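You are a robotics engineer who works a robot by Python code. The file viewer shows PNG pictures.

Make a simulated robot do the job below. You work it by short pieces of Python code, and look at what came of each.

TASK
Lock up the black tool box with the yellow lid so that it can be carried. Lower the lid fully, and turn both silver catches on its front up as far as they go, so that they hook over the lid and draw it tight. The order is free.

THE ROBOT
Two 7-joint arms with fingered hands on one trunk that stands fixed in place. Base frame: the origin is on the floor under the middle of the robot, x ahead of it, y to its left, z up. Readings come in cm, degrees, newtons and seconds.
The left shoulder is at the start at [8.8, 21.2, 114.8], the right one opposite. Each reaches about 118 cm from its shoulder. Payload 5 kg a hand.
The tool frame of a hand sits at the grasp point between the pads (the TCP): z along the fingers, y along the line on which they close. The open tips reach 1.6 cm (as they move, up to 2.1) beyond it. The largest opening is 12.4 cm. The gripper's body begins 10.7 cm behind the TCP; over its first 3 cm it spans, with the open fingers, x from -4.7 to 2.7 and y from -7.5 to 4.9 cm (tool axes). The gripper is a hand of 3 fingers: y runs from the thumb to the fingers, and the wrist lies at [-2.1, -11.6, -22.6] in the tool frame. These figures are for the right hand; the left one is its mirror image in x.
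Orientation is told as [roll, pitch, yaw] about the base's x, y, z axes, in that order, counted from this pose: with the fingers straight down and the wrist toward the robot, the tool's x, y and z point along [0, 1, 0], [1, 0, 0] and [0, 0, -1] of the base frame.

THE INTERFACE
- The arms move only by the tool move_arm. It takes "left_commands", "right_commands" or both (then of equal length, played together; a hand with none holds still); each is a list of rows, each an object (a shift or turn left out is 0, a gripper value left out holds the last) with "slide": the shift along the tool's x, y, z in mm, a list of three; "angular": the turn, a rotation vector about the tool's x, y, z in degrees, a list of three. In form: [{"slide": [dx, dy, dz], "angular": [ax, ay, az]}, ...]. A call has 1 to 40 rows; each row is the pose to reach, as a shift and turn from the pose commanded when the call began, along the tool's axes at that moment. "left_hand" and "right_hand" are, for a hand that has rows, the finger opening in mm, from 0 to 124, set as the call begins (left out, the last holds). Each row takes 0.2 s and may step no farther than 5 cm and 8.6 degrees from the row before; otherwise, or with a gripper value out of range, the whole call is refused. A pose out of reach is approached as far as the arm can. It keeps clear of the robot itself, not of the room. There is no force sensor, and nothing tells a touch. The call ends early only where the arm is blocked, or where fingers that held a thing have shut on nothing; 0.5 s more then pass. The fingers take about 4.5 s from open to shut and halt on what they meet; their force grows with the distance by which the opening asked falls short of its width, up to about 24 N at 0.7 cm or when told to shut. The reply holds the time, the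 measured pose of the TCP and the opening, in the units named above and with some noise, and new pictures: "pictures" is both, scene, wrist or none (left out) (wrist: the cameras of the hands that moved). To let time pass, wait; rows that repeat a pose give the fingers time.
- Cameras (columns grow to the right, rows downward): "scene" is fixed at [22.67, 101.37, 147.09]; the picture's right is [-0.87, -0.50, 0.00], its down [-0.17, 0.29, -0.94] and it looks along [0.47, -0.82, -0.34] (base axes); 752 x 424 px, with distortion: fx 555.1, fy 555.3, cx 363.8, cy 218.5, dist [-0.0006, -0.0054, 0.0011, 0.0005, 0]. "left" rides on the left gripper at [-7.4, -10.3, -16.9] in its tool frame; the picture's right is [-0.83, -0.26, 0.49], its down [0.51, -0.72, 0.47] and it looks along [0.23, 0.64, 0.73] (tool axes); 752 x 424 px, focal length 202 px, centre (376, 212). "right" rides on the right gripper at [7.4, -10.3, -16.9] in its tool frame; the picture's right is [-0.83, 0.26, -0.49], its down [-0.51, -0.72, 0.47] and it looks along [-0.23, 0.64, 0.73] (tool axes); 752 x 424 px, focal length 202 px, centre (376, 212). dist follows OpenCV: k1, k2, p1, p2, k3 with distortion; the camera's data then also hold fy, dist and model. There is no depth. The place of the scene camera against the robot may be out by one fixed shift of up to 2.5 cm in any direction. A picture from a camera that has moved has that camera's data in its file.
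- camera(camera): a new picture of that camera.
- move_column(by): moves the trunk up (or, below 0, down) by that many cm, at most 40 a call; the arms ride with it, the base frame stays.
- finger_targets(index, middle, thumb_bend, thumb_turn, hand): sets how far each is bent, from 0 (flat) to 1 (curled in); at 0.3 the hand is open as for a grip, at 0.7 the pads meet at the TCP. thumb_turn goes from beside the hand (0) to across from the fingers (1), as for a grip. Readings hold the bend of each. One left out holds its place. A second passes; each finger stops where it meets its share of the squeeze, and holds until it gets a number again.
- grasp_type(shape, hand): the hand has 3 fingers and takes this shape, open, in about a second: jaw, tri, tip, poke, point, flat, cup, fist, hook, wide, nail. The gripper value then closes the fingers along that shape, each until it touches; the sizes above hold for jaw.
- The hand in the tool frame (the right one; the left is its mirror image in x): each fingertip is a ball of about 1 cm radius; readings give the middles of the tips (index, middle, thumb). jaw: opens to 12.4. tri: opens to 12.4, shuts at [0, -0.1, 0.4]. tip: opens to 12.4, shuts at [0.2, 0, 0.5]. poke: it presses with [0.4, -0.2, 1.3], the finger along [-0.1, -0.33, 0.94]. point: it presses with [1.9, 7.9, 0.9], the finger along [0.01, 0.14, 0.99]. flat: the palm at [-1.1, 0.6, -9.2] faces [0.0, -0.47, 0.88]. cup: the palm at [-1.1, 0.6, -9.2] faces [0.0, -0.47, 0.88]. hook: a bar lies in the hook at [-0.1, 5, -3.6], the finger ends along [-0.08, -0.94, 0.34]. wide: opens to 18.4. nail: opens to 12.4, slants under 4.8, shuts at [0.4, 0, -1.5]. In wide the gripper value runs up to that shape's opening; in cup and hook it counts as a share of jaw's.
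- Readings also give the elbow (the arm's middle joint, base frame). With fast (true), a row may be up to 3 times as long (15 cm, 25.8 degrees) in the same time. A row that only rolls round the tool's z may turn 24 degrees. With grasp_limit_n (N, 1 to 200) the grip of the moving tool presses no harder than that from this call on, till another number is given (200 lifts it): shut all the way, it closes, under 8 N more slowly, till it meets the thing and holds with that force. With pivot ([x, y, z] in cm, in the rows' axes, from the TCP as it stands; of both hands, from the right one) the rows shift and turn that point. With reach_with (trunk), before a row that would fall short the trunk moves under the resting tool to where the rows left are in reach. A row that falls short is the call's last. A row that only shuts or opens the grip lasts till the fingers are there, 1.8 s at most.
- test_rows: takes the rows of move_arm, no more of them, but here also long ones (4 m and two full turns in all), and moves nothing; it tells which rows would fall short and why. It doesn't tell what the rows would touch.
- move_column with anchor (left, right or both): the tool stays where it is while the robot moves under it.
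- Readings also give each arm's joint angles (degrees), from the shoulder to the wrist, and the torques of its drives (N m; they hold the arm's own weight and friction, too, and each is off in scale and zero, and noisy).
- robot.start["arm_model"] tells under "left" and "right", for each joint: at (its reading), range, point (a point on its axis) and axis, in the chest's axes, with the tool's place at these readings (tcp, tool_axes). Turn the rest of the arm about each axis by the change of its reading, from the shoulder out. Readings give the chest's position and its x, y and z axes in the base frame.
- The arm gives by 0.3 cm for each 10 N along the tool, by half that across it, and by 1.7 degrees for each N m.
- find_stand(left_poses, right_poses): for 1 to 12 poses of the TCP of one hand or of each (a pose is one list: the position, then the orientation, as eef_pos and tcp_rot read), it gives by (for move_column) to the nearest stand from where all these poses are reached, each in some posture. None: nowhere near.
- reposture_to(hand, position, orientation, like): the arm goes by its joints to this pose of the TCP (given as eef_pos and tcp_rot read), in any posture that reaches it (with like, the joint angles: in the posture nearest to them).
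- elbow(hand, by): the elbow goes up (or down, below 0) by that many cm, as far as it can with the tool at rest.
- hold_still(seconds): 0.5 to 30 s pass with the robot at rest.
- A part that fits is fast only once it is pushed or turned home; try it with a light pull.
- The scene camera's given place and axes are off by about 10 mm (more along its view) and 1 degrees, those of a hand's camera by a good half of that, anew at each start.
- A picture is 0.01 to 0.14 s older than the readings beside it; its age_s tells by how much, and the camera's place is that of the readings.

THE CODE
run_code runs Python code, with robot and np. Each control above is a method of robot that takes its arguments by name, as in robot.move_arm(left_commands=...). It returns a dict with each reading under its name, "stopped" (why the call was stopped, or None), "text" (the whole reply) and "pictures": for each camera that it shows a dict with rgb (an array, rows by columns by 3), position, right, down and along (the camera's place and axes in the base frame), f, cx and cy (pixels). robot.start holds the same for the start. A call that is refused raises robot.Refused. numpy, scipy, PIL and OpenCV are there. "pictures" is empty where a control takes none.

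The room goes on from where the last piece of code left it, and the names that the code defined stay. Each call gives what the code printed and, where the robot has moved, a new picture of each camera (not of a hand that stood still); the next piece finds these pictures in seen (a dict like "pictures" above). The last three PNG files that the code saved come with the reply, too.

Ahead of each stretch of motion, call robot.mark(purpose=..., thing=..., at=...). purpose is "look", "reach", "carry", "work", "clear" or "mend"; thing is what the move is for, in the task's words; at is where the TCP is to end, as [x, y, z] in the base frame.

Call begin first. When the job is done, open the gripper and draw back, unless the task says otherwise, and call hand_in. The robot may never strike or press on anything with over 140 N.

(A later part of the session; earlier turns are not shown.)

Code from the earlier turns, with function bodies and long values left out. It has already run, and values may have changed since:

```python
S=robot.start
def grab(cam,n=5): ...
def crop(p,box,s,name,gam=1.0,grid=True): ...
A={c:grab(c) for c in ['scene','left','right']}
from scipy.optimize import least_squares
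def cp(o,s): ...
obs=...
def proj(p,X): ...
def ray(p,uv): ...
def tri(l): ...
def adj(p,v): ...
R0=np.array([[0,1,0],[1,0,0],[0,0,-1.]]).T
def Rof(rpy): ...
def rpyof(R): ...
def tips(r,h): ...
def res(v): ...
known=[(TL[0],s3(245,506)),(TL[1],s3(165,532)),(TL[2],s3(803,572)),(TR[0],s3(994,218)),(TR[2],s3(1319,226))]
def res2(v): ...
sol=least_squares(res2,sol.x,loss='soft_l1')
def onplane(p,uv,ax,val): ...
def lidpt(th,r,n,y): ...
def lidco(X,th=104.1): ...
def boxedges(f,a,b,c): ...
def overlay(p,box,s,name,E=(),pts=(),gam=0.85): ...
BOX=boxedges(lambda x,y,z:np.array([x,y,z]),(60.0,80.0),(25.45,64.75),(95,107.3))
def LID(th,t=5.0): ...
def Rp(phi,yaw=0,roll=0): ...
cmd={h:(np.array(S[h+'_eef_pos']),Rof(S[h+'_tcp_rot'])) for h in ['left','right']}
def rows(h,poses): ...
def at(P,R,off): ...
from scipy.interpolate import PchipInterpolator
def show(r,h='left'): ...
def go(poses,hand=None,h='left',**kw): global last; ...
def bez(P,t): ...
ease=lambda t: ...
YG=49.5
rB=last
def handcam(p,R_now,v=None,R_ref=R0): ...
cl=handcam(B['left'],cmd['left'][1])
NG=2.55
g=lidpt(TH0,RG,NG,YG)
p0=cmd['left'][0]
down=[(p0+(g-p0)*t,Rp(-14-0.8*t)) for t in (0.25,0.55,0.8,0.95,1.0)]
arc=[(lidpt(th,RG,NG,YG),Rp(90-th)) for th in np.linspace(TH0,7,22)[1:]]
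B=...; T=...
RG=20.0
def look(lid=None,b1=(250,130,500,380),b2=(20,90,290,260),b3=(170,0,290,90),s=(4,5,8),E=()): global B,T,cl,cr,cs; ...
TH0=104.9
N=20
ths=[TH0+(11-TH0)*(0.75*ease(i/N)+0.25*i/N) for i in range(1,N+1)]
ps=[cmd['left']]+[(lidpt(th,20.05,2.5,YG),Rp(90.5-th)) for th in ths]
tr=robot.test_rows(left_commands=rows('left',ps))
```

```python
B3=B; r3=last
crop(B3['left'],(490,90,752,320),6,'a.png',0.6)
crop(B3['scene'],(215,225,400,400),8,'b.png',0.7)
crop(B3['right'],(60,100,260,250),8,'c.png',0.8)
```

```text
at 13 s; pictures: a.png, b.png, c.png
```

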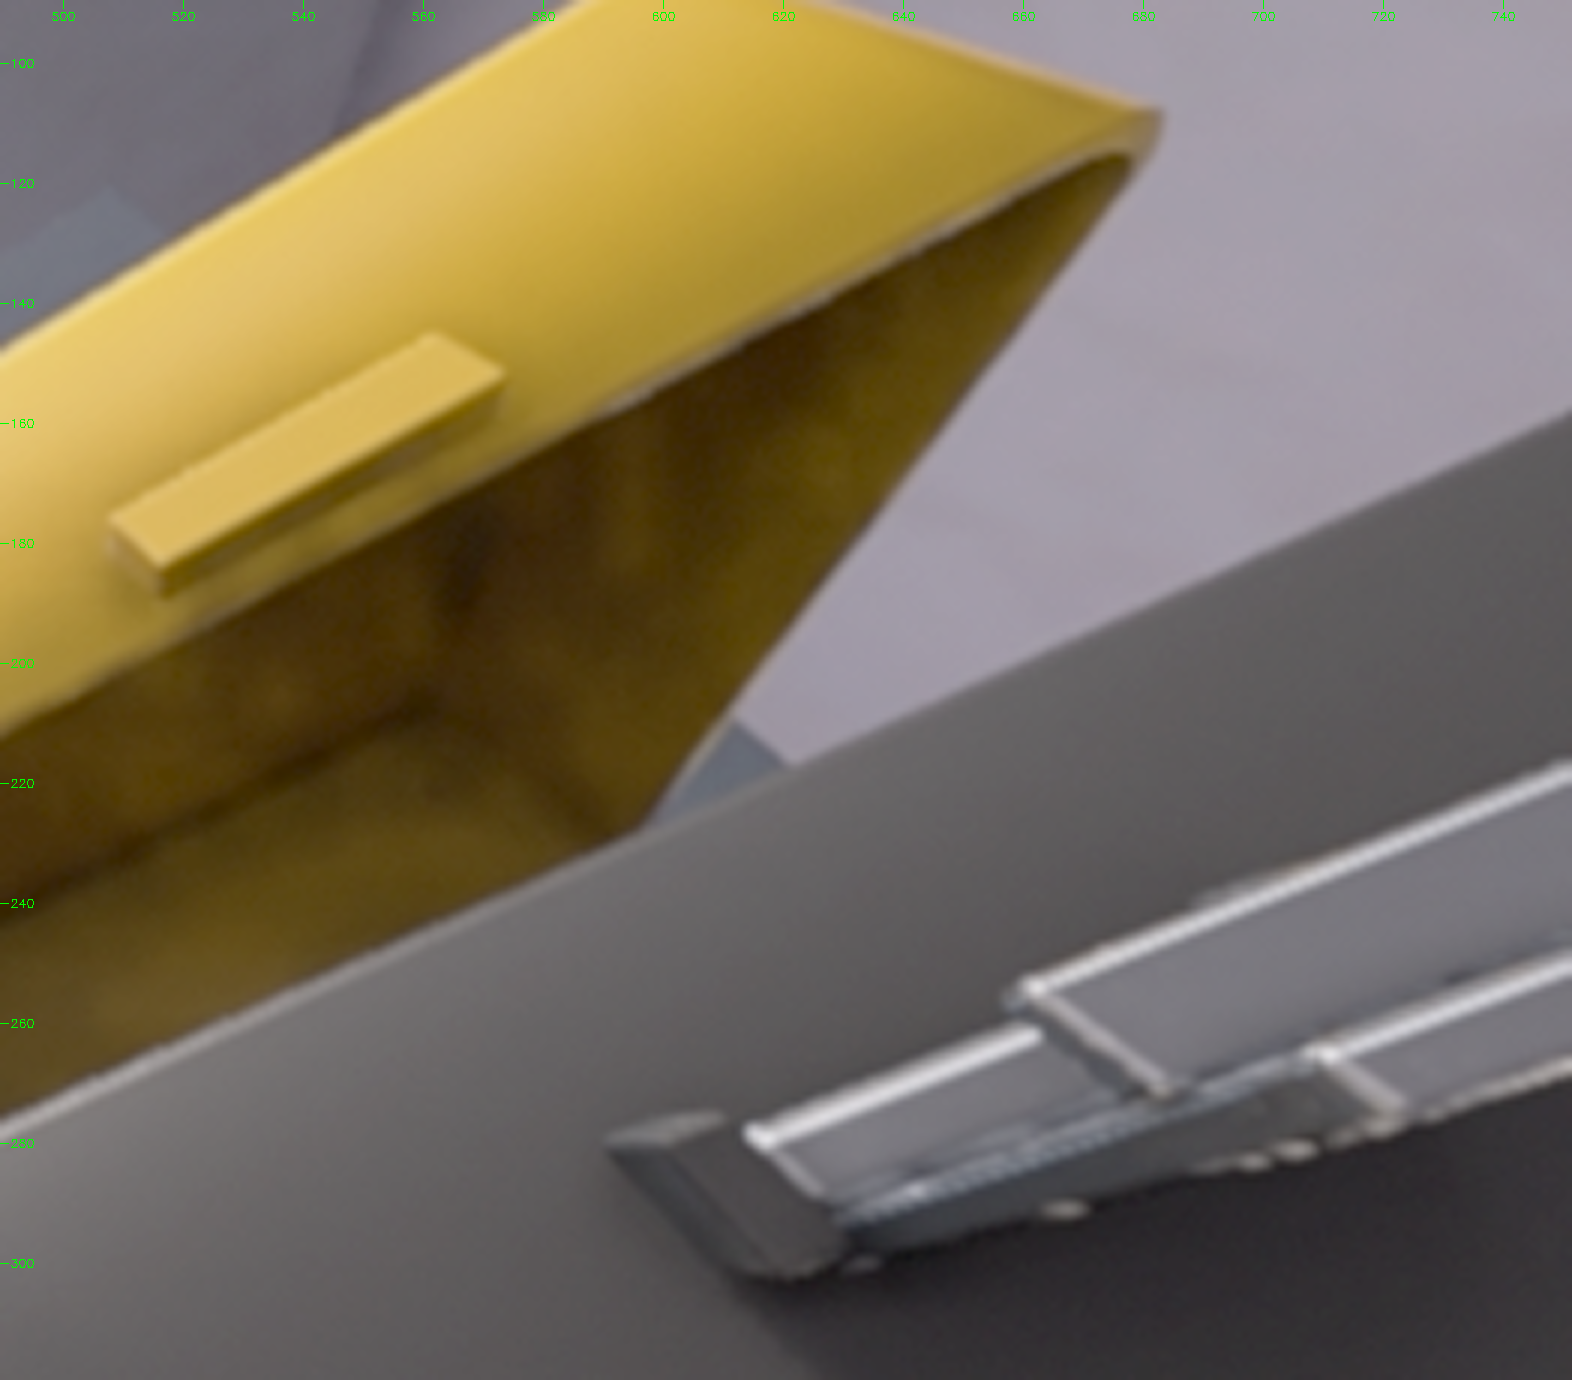

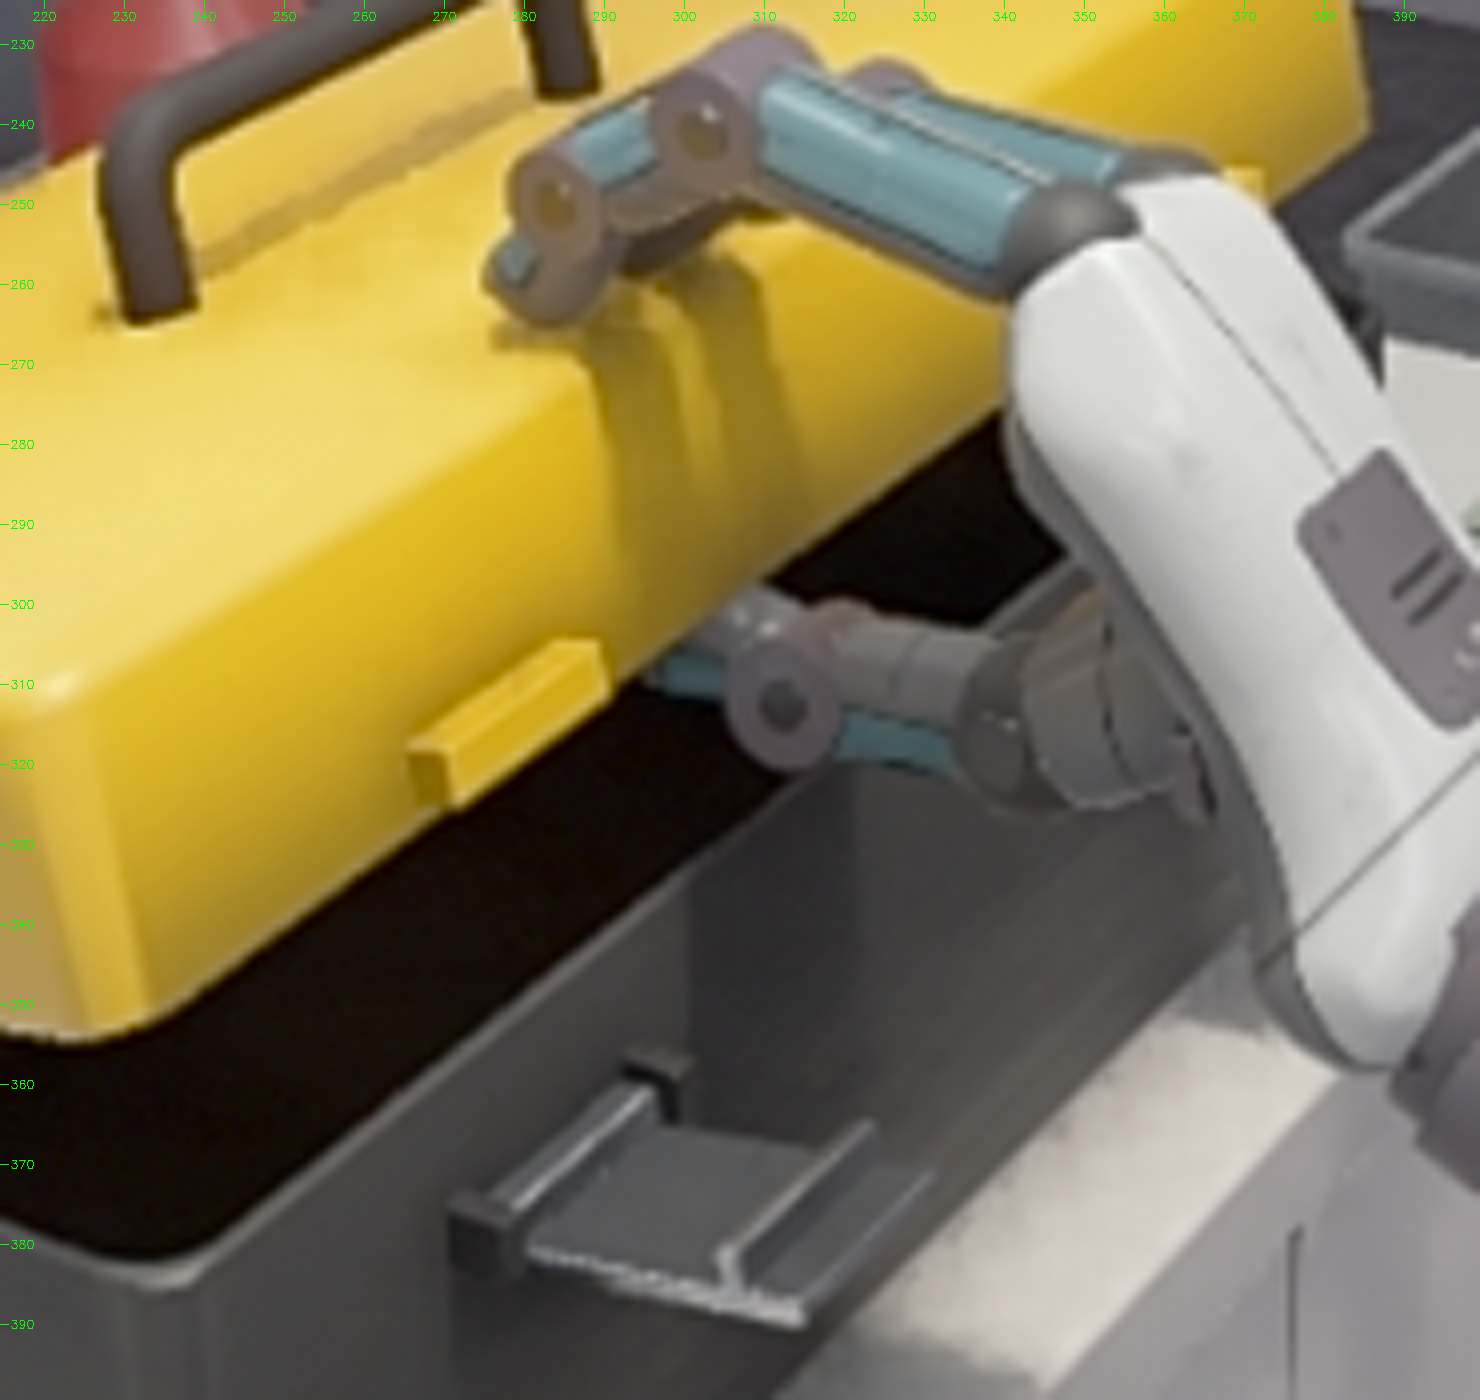

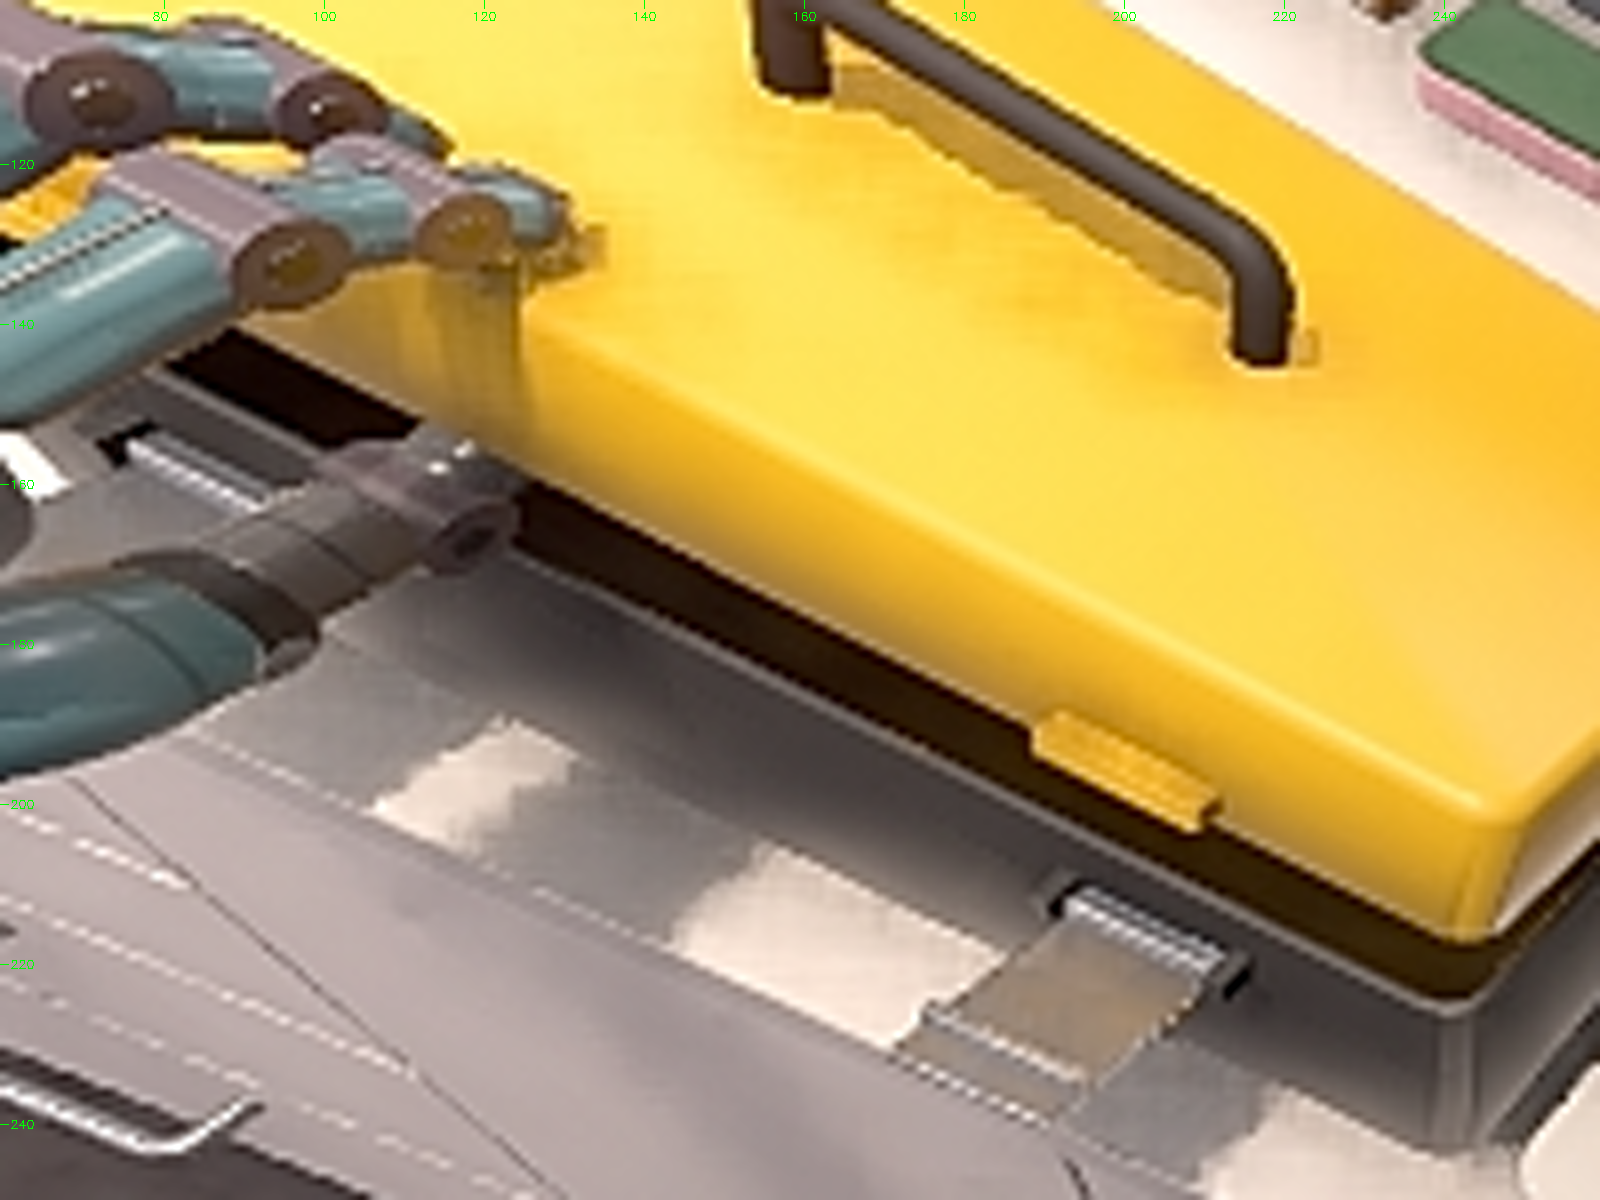

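```python
l4=cp((490,90),6); s4=cp((215,225),8); r4=cp((60,100),8); l5=cp((200,50),3); r5=cp((0,60),4); l3=cp((270,80),3)
O={n:dict(o) for n,o in obs.items()}
for n,uv in dict(spray=(373,217),rimBR=(930,507),rimFR=(1338,968),rimBL=(317,772),lidTR=(1076,238),lidTL=(76,747),postBR=(393,30)).items(): O[n]['left2']=l3(*uv)
O.update({
'kBL':dict(left3=l4(162,570),right3=r4(1033,748)),
'kBR':dict(left3=l4(502,372),right3=r4(1195,832)),
'kTR':dict(left3=l4(433,335),right3=r4(1200,808),scene=s4(1262,168)),
'RtipL3':dict(left3=l4(1315,1052),right3=r4(892,1053)),
'RhkL3':dict(left3=l4(1020,988),right3=r4(925,1010)),
'RpinL3':dict(left3=l4(748,1130),right3=r4(1068,898)),
'lidFR3':dict(left3=l4(1160,112),right3=r4(1465,940),scene=s4(1370,130)),
'lidFL3':dict(left3=l5(166,860),right3=r5(82,178),scene=s4(110,1038)),
'LpinR3':dict(left3=l5(413,1022),scene=s4(648,1088)),
'LhkR3':dict(left3=l5(283,1058),scene=s4(868,1122)),
'LpinL3':dict(right3=r4(130,445),scene=s4(500,1205)),
'rimFL3':dict(left3=l5(163,1010),scene=s4(170,1287)),
})
# left camera at the pregrasp, from the tool pose
RB=Rof(rB['left_tcp_rot']); Q=RB@R0.T
L2=dict(A['left']); L2['position']=np.array(rB['left_eef_pos'])+Q@(A['left']['position']-np.array(S['left_eef_pos']))
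for k in ['right','down','along']: L2[k]=Q@A['left'][k]
def camset(v):
    return dict(scene=adj(A['scene'],v[:6]),right=adj(A['right'],v[6:12]),right3=adj(B3['right'],v[6:12]),left=adj(A['left'],v[12:18]),
      left2=adj(handcam(L2,RB,v[12:18]),v[18:24]),left3=adj(handcam(B3['left'],cmd['left'][1],v[12:18]),v[24:30]))
nm=list(O); v0=np.r_[sol.x[:18],np.zeros(12)]; Cs=camset(v0)
X0=np.array([tri([(Cs[c],uv) for c,uv in O[n].items()]) for n in nm])
def res3(v):
    Cs=camset(v);X=v[30:].reshape(-1,3);r=[]
    for n,x in zip(nm,X):
        for c,uv in O[n].items(): r+=list((proj(Cs[c],x)-uv)/(1.3 if c in('left2','left3') else 0.7))
    r+=list(v[:30]/np.array([1.5]*3+[.7]*3+([.35]*3+[.35]*3)*2+[.05]*3+[.15]*3+[.04]*3+[.1]*3))
    for x,uv in known: r+=list((proj(Cs['scene'],x)-uv)/4)
    return np.array(r)
sol3=least_squares(res3,np.r_[v0,X0.ravel()],loss='soft_l1')
print(sol3.x[:30].reshape(5,6),np.sqrt(np.mean(sol3.fun**2)))
PT=dict(zip(nm,sol3.x[30:].reshape(-1,3)))
for n,x in PT.items(): print(n,x)
sol_old=sol; sol=sol3
```

```text
[[-2.53  3.13 -0.2   0.02  0.2  -0.47]
 [ 0.16  0.03 -0.15 -0.18  0.35 -0.18]
 [ 0.02 -0.23 -0.2   0.15  1.14 -0.04]
 [ 0.01 -0.01  0.   -0.03 -0.04  0.07]
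 [ 0.01  0.01  0.01 -0.04 -0.01  0.03]] 0.5693968891080778
LtipL [ 53.25  58.05 104.27]
LtipR [ 53.33  54.13 104.45]
LhkL [ 54.6   58.01 105.04]
LhkR [ 54.64  54.06 104.85]
LpinL [ 58.89  58.07 104.23]
LpinR [ 59.01  54.21 104.13]
RtipL [ 53.18  35.66 104.5 ]
RtipR [ 53.31  31.78 104.43]
RhkL [ 54.58  35.67 105.13]
RhkR [ 54.62  31.74 104.85]
RpinL [ 58.98  35.76 104.29]
RpinR [ 59.01  31.83 104.19]
postBR [112.97  35.53 123.23]
postBL [113.27  59.67 123.04]
rimFL [ 60.08  64.48 106.6 ]
rimFR [ 60.02  25.59 107.07]
rimBL [ 79.76  64.46 106.64]
rimBR [ 79.62  25.47 106.64]
lidTR [ 85.99  25.49 126.64]
lidTL [ 85.94  64.39 126.75]
lidBL [ 80.85  64.45 107.41]
lidBR [ 80.9   25.55 107.6 ]
scalebtn [61.33  9.62 96.69]
botFR [59.89 25.51 94.7 ]
tabFR [55.53  3.51 94.55]
keepLr [ 87.06  54.05 127.48]
keepRl [ 87.05  35.86 127.6 ]
spray [105.15  42.04 120.49]
hookwall [102.84  30.03 141.75]
kBL [ 58.98  35.8  111.48]
kBR [ 58.95  31.85 111.57]
kTR [ 59.21  31.82 112.47]
RtipL3 [ 52.99  35.66 104.56]
RhkL3 [ 54.13  35.71 105.12]
RpinL3 [ 58.41  35.66 104.38]
lidFR3 [ 59.92  25.49 110.93]
lidFL3 [ 60.09  64.58 110.78]
LpinR3 [ 58.49  54.25 104.23]
LhkR3 [ 54.3   54.04 105.01]
LpinL3 [ 58.56  58.07 104.41]
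rimFL3 [ 59.55  64.44 106.65]
at 13 s; pictures: none, as the robot has not moved
```

```python
H=np.array([80.3,0,106.75])
BOX=boxedges(lambda x,y,z:np.array([x,y,z]),(59.5,79.6),(25.35,64.7),(94.6,106.75))
TH=[-0.05,-3.62,0.5]
key=[(60.85,109.55,79.5),(60.45,108.95,79),(59.85,108.45,76.5),(59.35,108.2,73.5),(58.9,107.95,70.5),(58.55,107.6,67.5),(58.3,107.2,65),(58.1,106.75,63),(58.0,106.4,62),(58.0,106.2,62)]
ps=[at([x,YG,z],Rp(f),TH) for x,z,f in key]
tr=robot.test_rows(left_commands=rows('left',ps));print(tr['text'])
if 'every row is in reach' in tr['text']:
    robot.mark(purpose='work',thing='yellow lid',at=list(map(float,ps[-1][0])))
    go(ps)
    look(None,b1=(200,50,752,424),b2=(100,200,460,424),b3=(0,60,320,270),s=(3,4,4))
```

```text
every row is in reach
left fingertips at the last pose, as now bent (base frame): [[61.2, 48.6, 112.4], [61.2, 51.1, 112.4], [57.7, 49.5, 106.1]]
stopped None
time_s 15.6
left_eef_pos [58.97, 49.47, 110.02]
left_tcp_rot [0.3, -62.6, -0.4]
left_width 5.21
left_bend [0.52, 0.52, 0.54, 1.0]
left_fingertips [[-0.91, 3.64, 0.56], [1.45, 3.8, 0.46], [0.02, -3.49, 0.24]]
left_joint angles [-5.4, 53.1, 51.0, 138.2, 22.2, -22.8, 46.8]
left_joint torques [-0.08, 22.42, 9.55, 4.3, 0.34, -0.15, 0.09]
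left_elbow [-6.03, 60.83, 92.66]
chest position [7.05, -0.06, 115.81]
tips [[61.14, 48.55, 112.99], [61.13, 50.91, 113.19], [57.58, 49.5, 106.81]]
aim [ 59.26  49.55 109.63] [  0. -62.   0.]
at 16 s; pictures: scene, left, a.png, b.png, c.png
```

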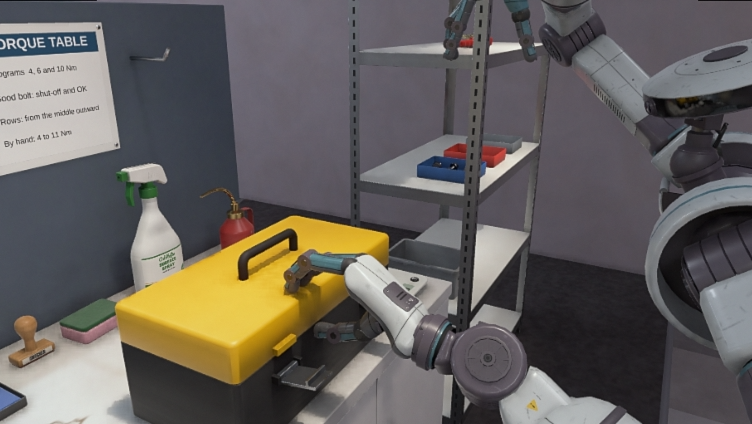

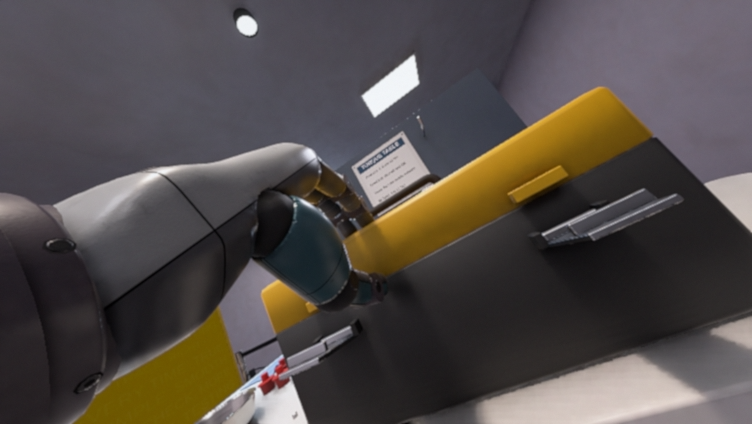

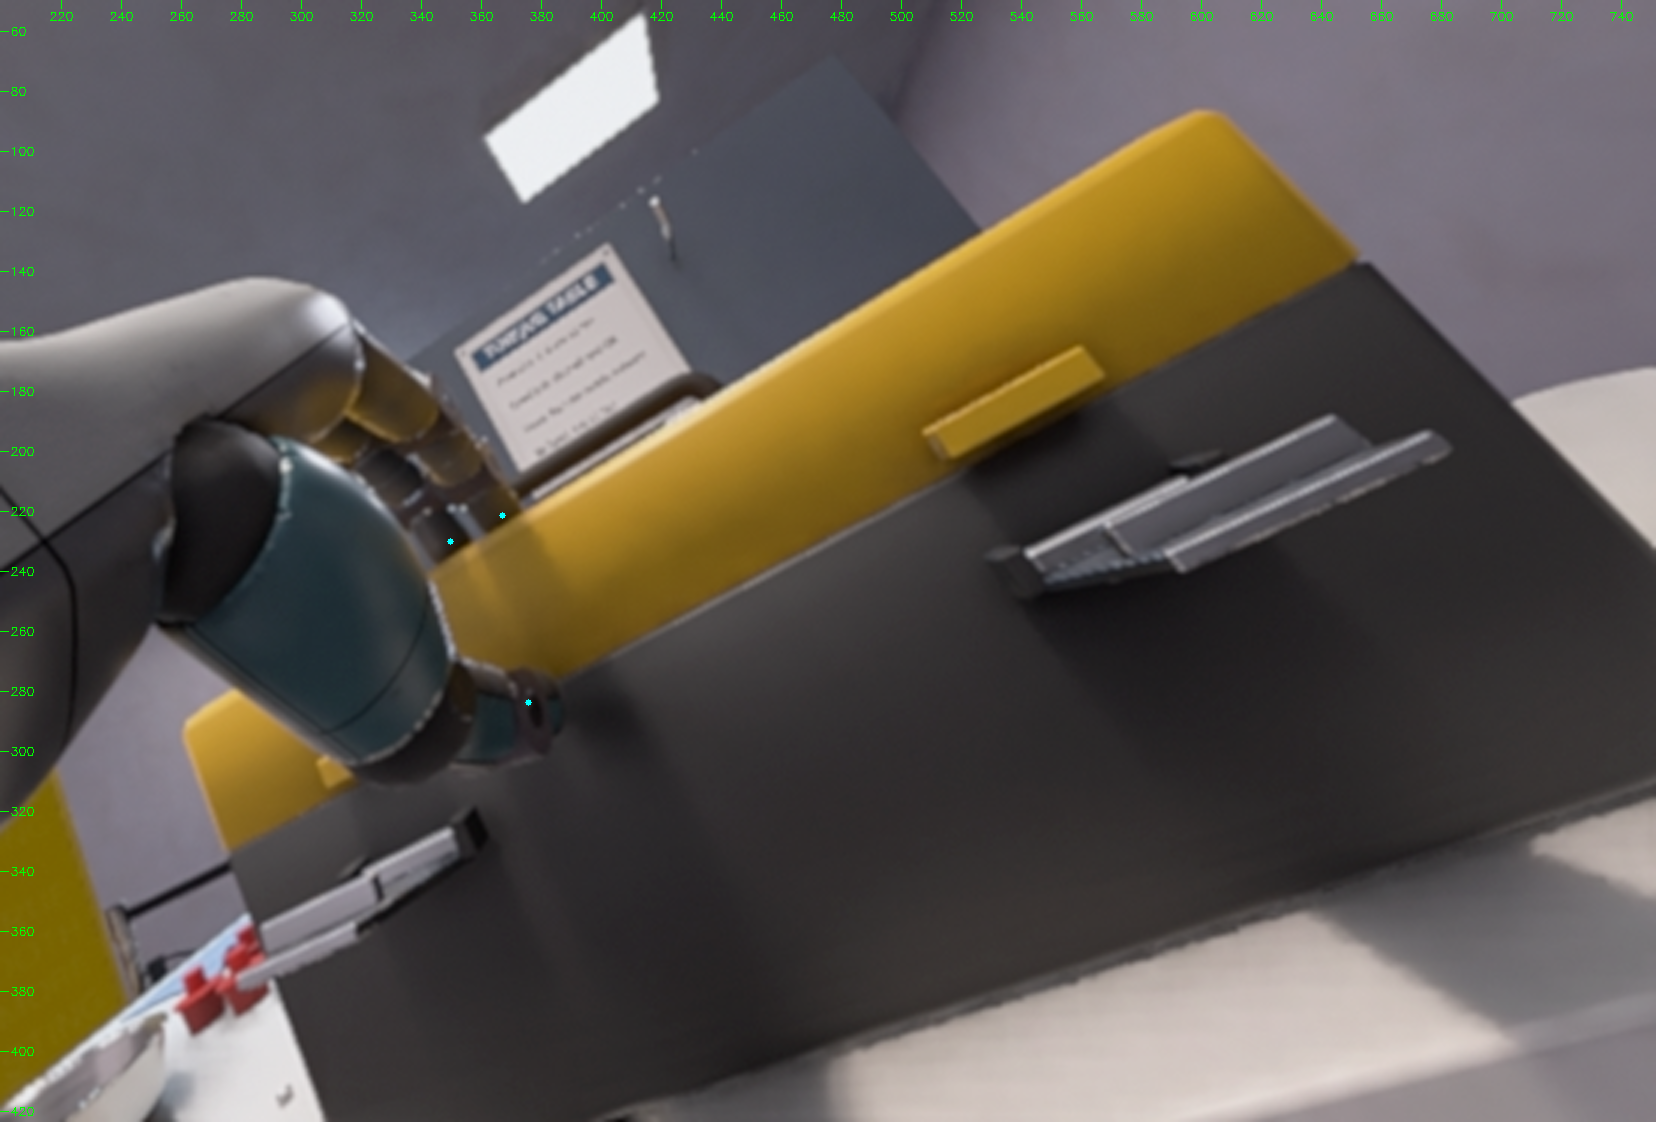

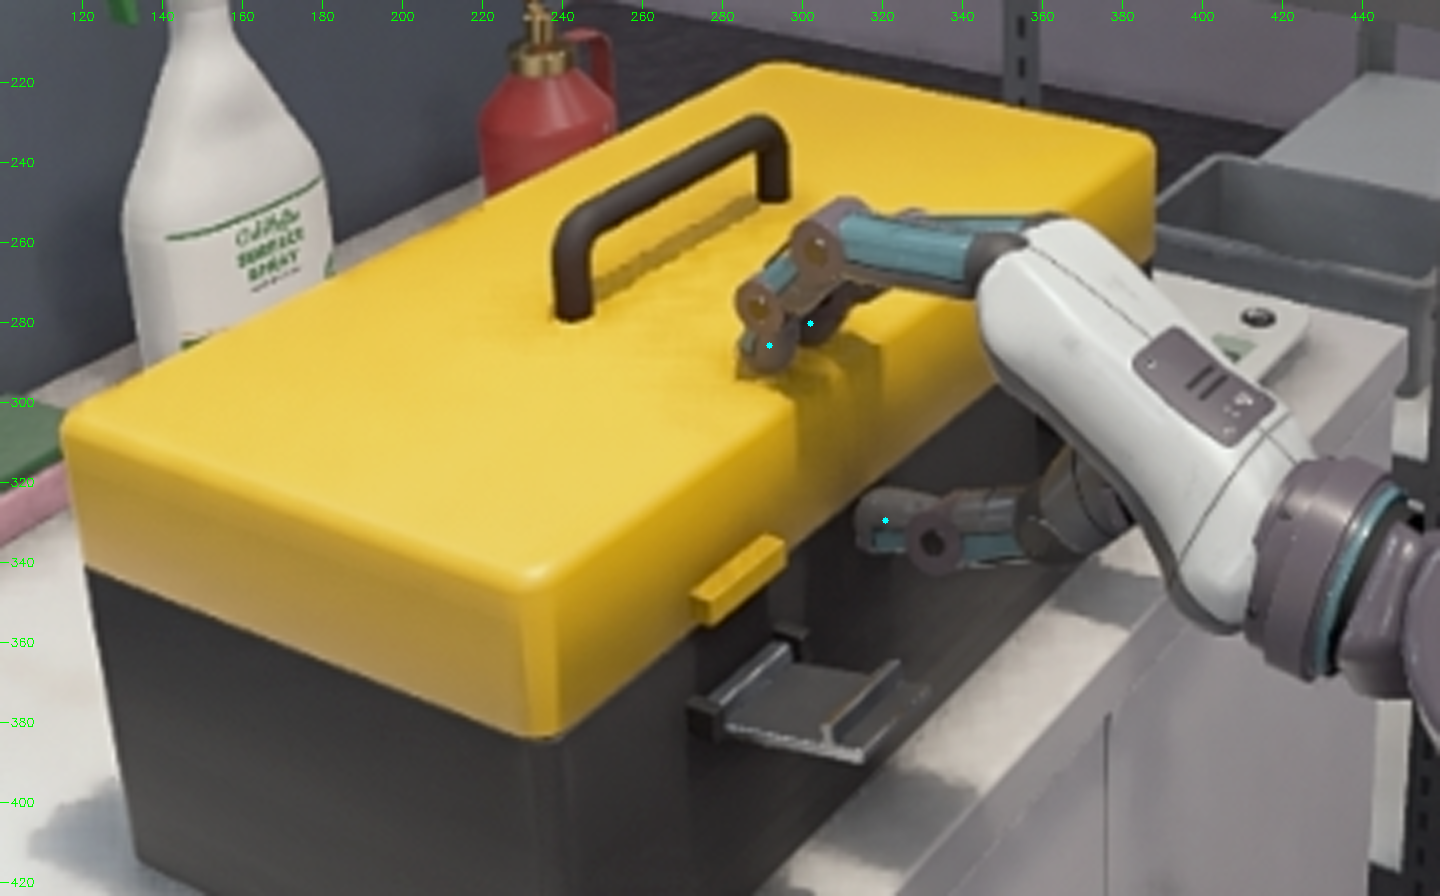

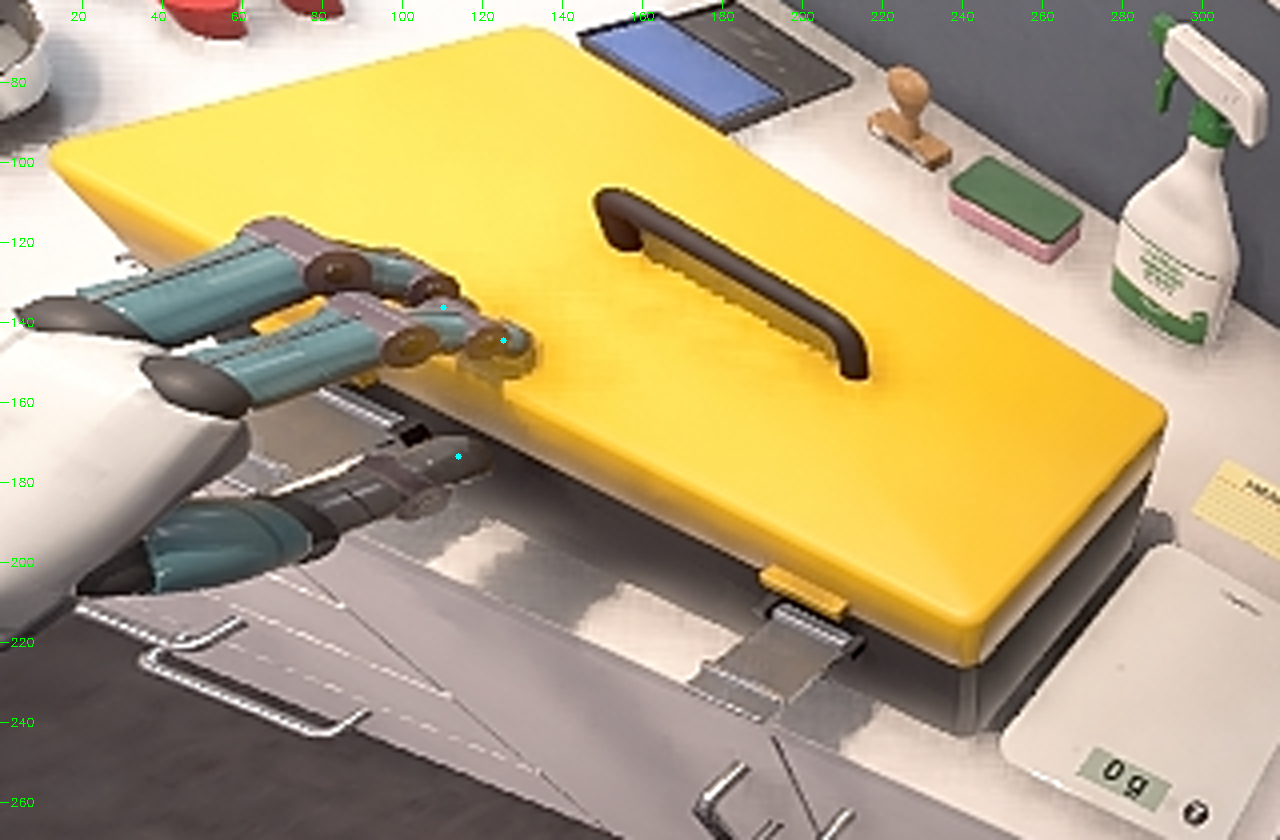

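```python
B4=B; cl4,cs4,cr4=cl,cs,cr
s5=cp((100,200),4)
Cs=camset(sol.x)
print('RtipL',tri([(cl,l5(1165,553)),(Cs['right3'],r4(892,1053)),(Cs['left3'],l4(1315,1052))]))
print('RtipL under',tri([(cl,l5(1183,572)),(Cs['left3'],l4(1400,1130))]),onplane(cl,l5(1183,572),0,53.0))
print('RtipR',tri([(cl,l5(1430,432)),(Cs['right3'],r4(1052,1125))]))
print('RpinL',tri([(cl,l5(1027,552)),(Cs['right3'],r4(1068,898))]))
print('LtipR',tri([(cl,l5(355,925)),(cs,s4(935,1172))]))
print('LtipL',tri([(cl,l5(235,978)),(cs,s4(800,1310))]))
print('keepR BR',tri([(cl,l5(1104,376)),(cr,r5(838,618))]),'TR',onplane(cl,l5(1082,346),0,58.5))
print('bracket',[onplane(cl,l5(*uv),0,58.3) for uv in [(1005,560),(1030,600),(455,825),(468,853)]])
PIV=np.array([58.7,103.8])
def cat(al,y,s=4.4,d=1.45):
    a=np.radians(al); return np.array([PIV[0]-s*np.cos(a)-d*np.sin(a),y,PIV[1]+s*np.sin(a)-d*np.cos(a)])
def spline(keys,n):
    K=np.array(keys,float); d=np.r_[0,np.cumsum(np.linalg.norm(np.diff(K[:,:3],axis=0),axis=1)**0.7)]
    return PchipInterpolator(d,K)(np.linspace(0,d[-1],n+1)[1:])
TH=[0,-3.5,0.35]
Tn=cmd['left'][0]+cmd['left'][1]@TH
YL=56.1
K=spline([[*Tn,62],[56.8,49.6,107.0,66],[54.6,49.9,105.2,73],[54.2,50.9,102.5,77],[54.3,53.2,101.7,78],[54.4,YL-0.3,101.8,78]],9)
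pa=[at(k[:3],Rp(k[3]),TH) for k in K]
pb=[at(cat(a,YL,4.3+0.3*a/90),Rp(78-4*a/90),TH) for a in (3,15,28,41,53,64,73,80,86,90,92)]
for p,R in pa+pb: print(p+R@TH,p+R@[0,3.4,0.55])
print(robot.test_rows(left_commands=rows('left',pa+pb))['text'])
```

```text
RtipL [ 52.98  35.66 104.51]
RtipL under [ 53.47  35.39 103.98] [ 53.    35.6  104.13]
RtipR [ 52.98  31.71 104.54]
RpinL [ 58.46  35.69 104.37]
LtipR [ 52.94  54.15 104.51]
LtipL [ 52.84  58.13 104.54]
keepR BR [ 58.43  31.82 107.33] TR [ 58.5   31.71 108.23]
bracket [array([ 58.3 ,  36.18, 104.41]), array([ 58.3 ,  36.26, 103.29]), array([ 58.3 ,  54.03, 104.37]), array([ 58.3 ,  54.02, 103.43])]
[ 56.97  49.59 106.99] [ 60.02  49.59 113.18]
[ 55.77  49.68 106.55] [ 58.42  49.68 112.93]
[ 54.7   49.86 105.42] [ 56.97  49.86 111.94]
[ 54.37  50.17 104.11] [ 56.36  50.17 110.72]
[ 54.21  50.72 102.72] [ 55.99  50.72 109.39]
[ 54.23  51.67 102.05] [ 55.91  51.67 108.74]
[ 54.29  53.08 101.7 ] [ 55.93  53.08 108.41]
[ 54.35  54.41 101.71] [ 55.98  54.41 108.42]
[ 54.4  55.8 101.8] [ 56.03  55.8  108.51]
[ 54.32  56.1  102.58] [ 55.97  56.1  109.28]
[ 54.12  56.1  103.53] [ 55.83  56.1  110.21]
[ 54.14  56.1  104.58] [ 55.92  56.1  111.25]
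[ 54.4   56.1  105.62] [ 56.24  56.1  112.27]
[ 54.85  56.1  106.5 ] [ 56.75  56.1  113.14]
[ 55.42  56.1  107.22] [ 57.38  56.1  113.84]
[ 55.99  56.1  107.72] [ 57.99  56.1  114.33]
[ 56.48  56.1  108.05] [ 58.52  56.1  114.64]
[ 56.93  56.1  108.27] [ 59.01  56.1  114.86]
[ 57.25  56.1  108.4 ] [ 59.34  56.1  114.98]
[ 57.41  56.1  108.45] [ 59.52  56.1  115.03]
every row is in reach
left fingertips at the last pose, as now bent (base frame): [[59.4, 55.2, 115.3], [59.5, 57.6, 115.4], [57.2, 56.1, 108.4]]
at 16 s; pictures: scene
```

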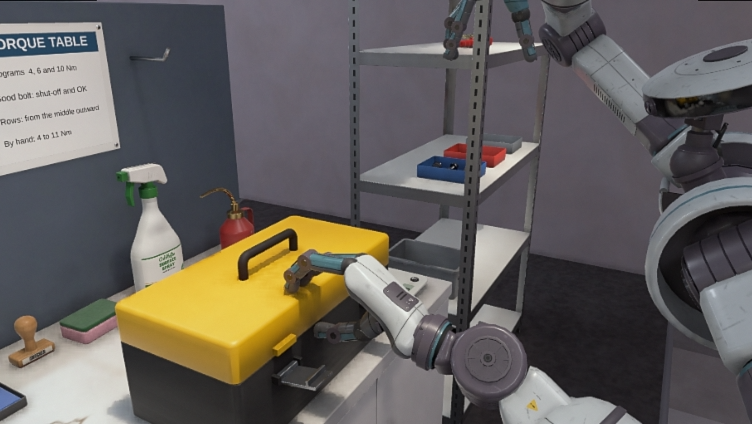

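```python
robot.mark(purpose='reach',thing='left silver catch',at=list(map(float,pa[-1][0])))
r=go(pa)
if not r['stopped'] and np.linalg.norm(np.array(r['left_eef_pos'])-pa[-1][0])<0.5:
    robot.mark(purpose='work',thing='left silver catch',at=list(map(float,pb[-1][0])))
    go(pb)
look(None,b1=(280,180,520,380),b2=(220,270,420,424),b3=(20,100,260,260),s=(5,7,5))
```

```text
stopped stopped in row 4 (left hand): the held thing left the tool; the commanded pose is now the measured one
time_s 16.7
left_eef_pos [54.9, 50.06, 107.9]
left_tcp_rot [0.9, -74.3, -0.8]
left_width 4.78
left_bend [0.55, 0.55, 0.55, 1.0]
left_fingertips [[-0.83, 3.29, 0.53], [1.59, 3.34, 0.41], [0.02, -3.49, 0.24]]
left_joint angles [-2.9, 38.6, 46.8, 138.5, 15.2, -7.8, 42.3]
left_joint torques [-0.37, 22.2, 13.52, 9.63, 0.12, 1.03, 0.31]
left_elbow [-10.31, 52.83, 84.31]
chest position [7.16, -0.01, 115.94]
tips [[56.3, 49.22, 110.92], [56.2, 51.64, 111.01], [54.19, 50.09, 104.48]]
aim [ 54.79  55.8  105.3 ] [  0. -78.   0.]
time_s: 16.7
left_eef_pos: [54.9, 50.06, 107.9]
left_tcp_rot: [0.9, -74.3, -0.8]
left_width: 4.78
left_shape: jaw
left_bend: [0.55, 0.55, 0.55, 1.0]
left_fingertips: [[-0.83, 3.29, 0.53], [1.59, 3.34, 0.41], [0.02, -3.49, 0.24]]
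left_joint angles: [-2.9, 38.6, 46.8, 138.5, 15.2, -7.8, 42.3]
left_joint torques: [-0.37, 22.2, 13.52, 9.63, 0.12, 1.03, 0.31]
left_elbow: [-10.31, 52.83, 84.31]
right_eef_pos: [50.66, 4.87, 141.19]
right_tcp_rot: [0.0, 0.1, 0.0]
right_width: 12.36
right_shape: jaw
right_bend: [0.3, 0.3, 0.3, 0.97]
right_fingertips: [[0.9, 7.07, 0.43], [-1.52, 7.15, 0.53], [-0.03, -7.16, 0.22]]
right_joint angles: [160.1, 22.2, -64.0, 104.2, -83.1, 115.2, -96.5]
right_joint torques: [31.11, 1.84, 11.03, -10.1, -1.4, -0.24, 0.04]
right_elbow: [44.07, -36.19, 143.53]
left joints allow a turn about the tool's z of: [200.0, -20.0]
trunk travel left (down, up): [-34.1, 22.3]
chest position: [7.16, -0.01, 115.94]
chest axes: [[0.8384, 0.0, -0.5451], [0.0001, 1.0, 0.0001], [0.5451, -0.0001, 0.8384]]
stopped in row 4 (left hand): the held thing left the tool; the commanded pose is now the measured one
at 17 s; pictures: scene, left, a.png, b.png, c.png
```

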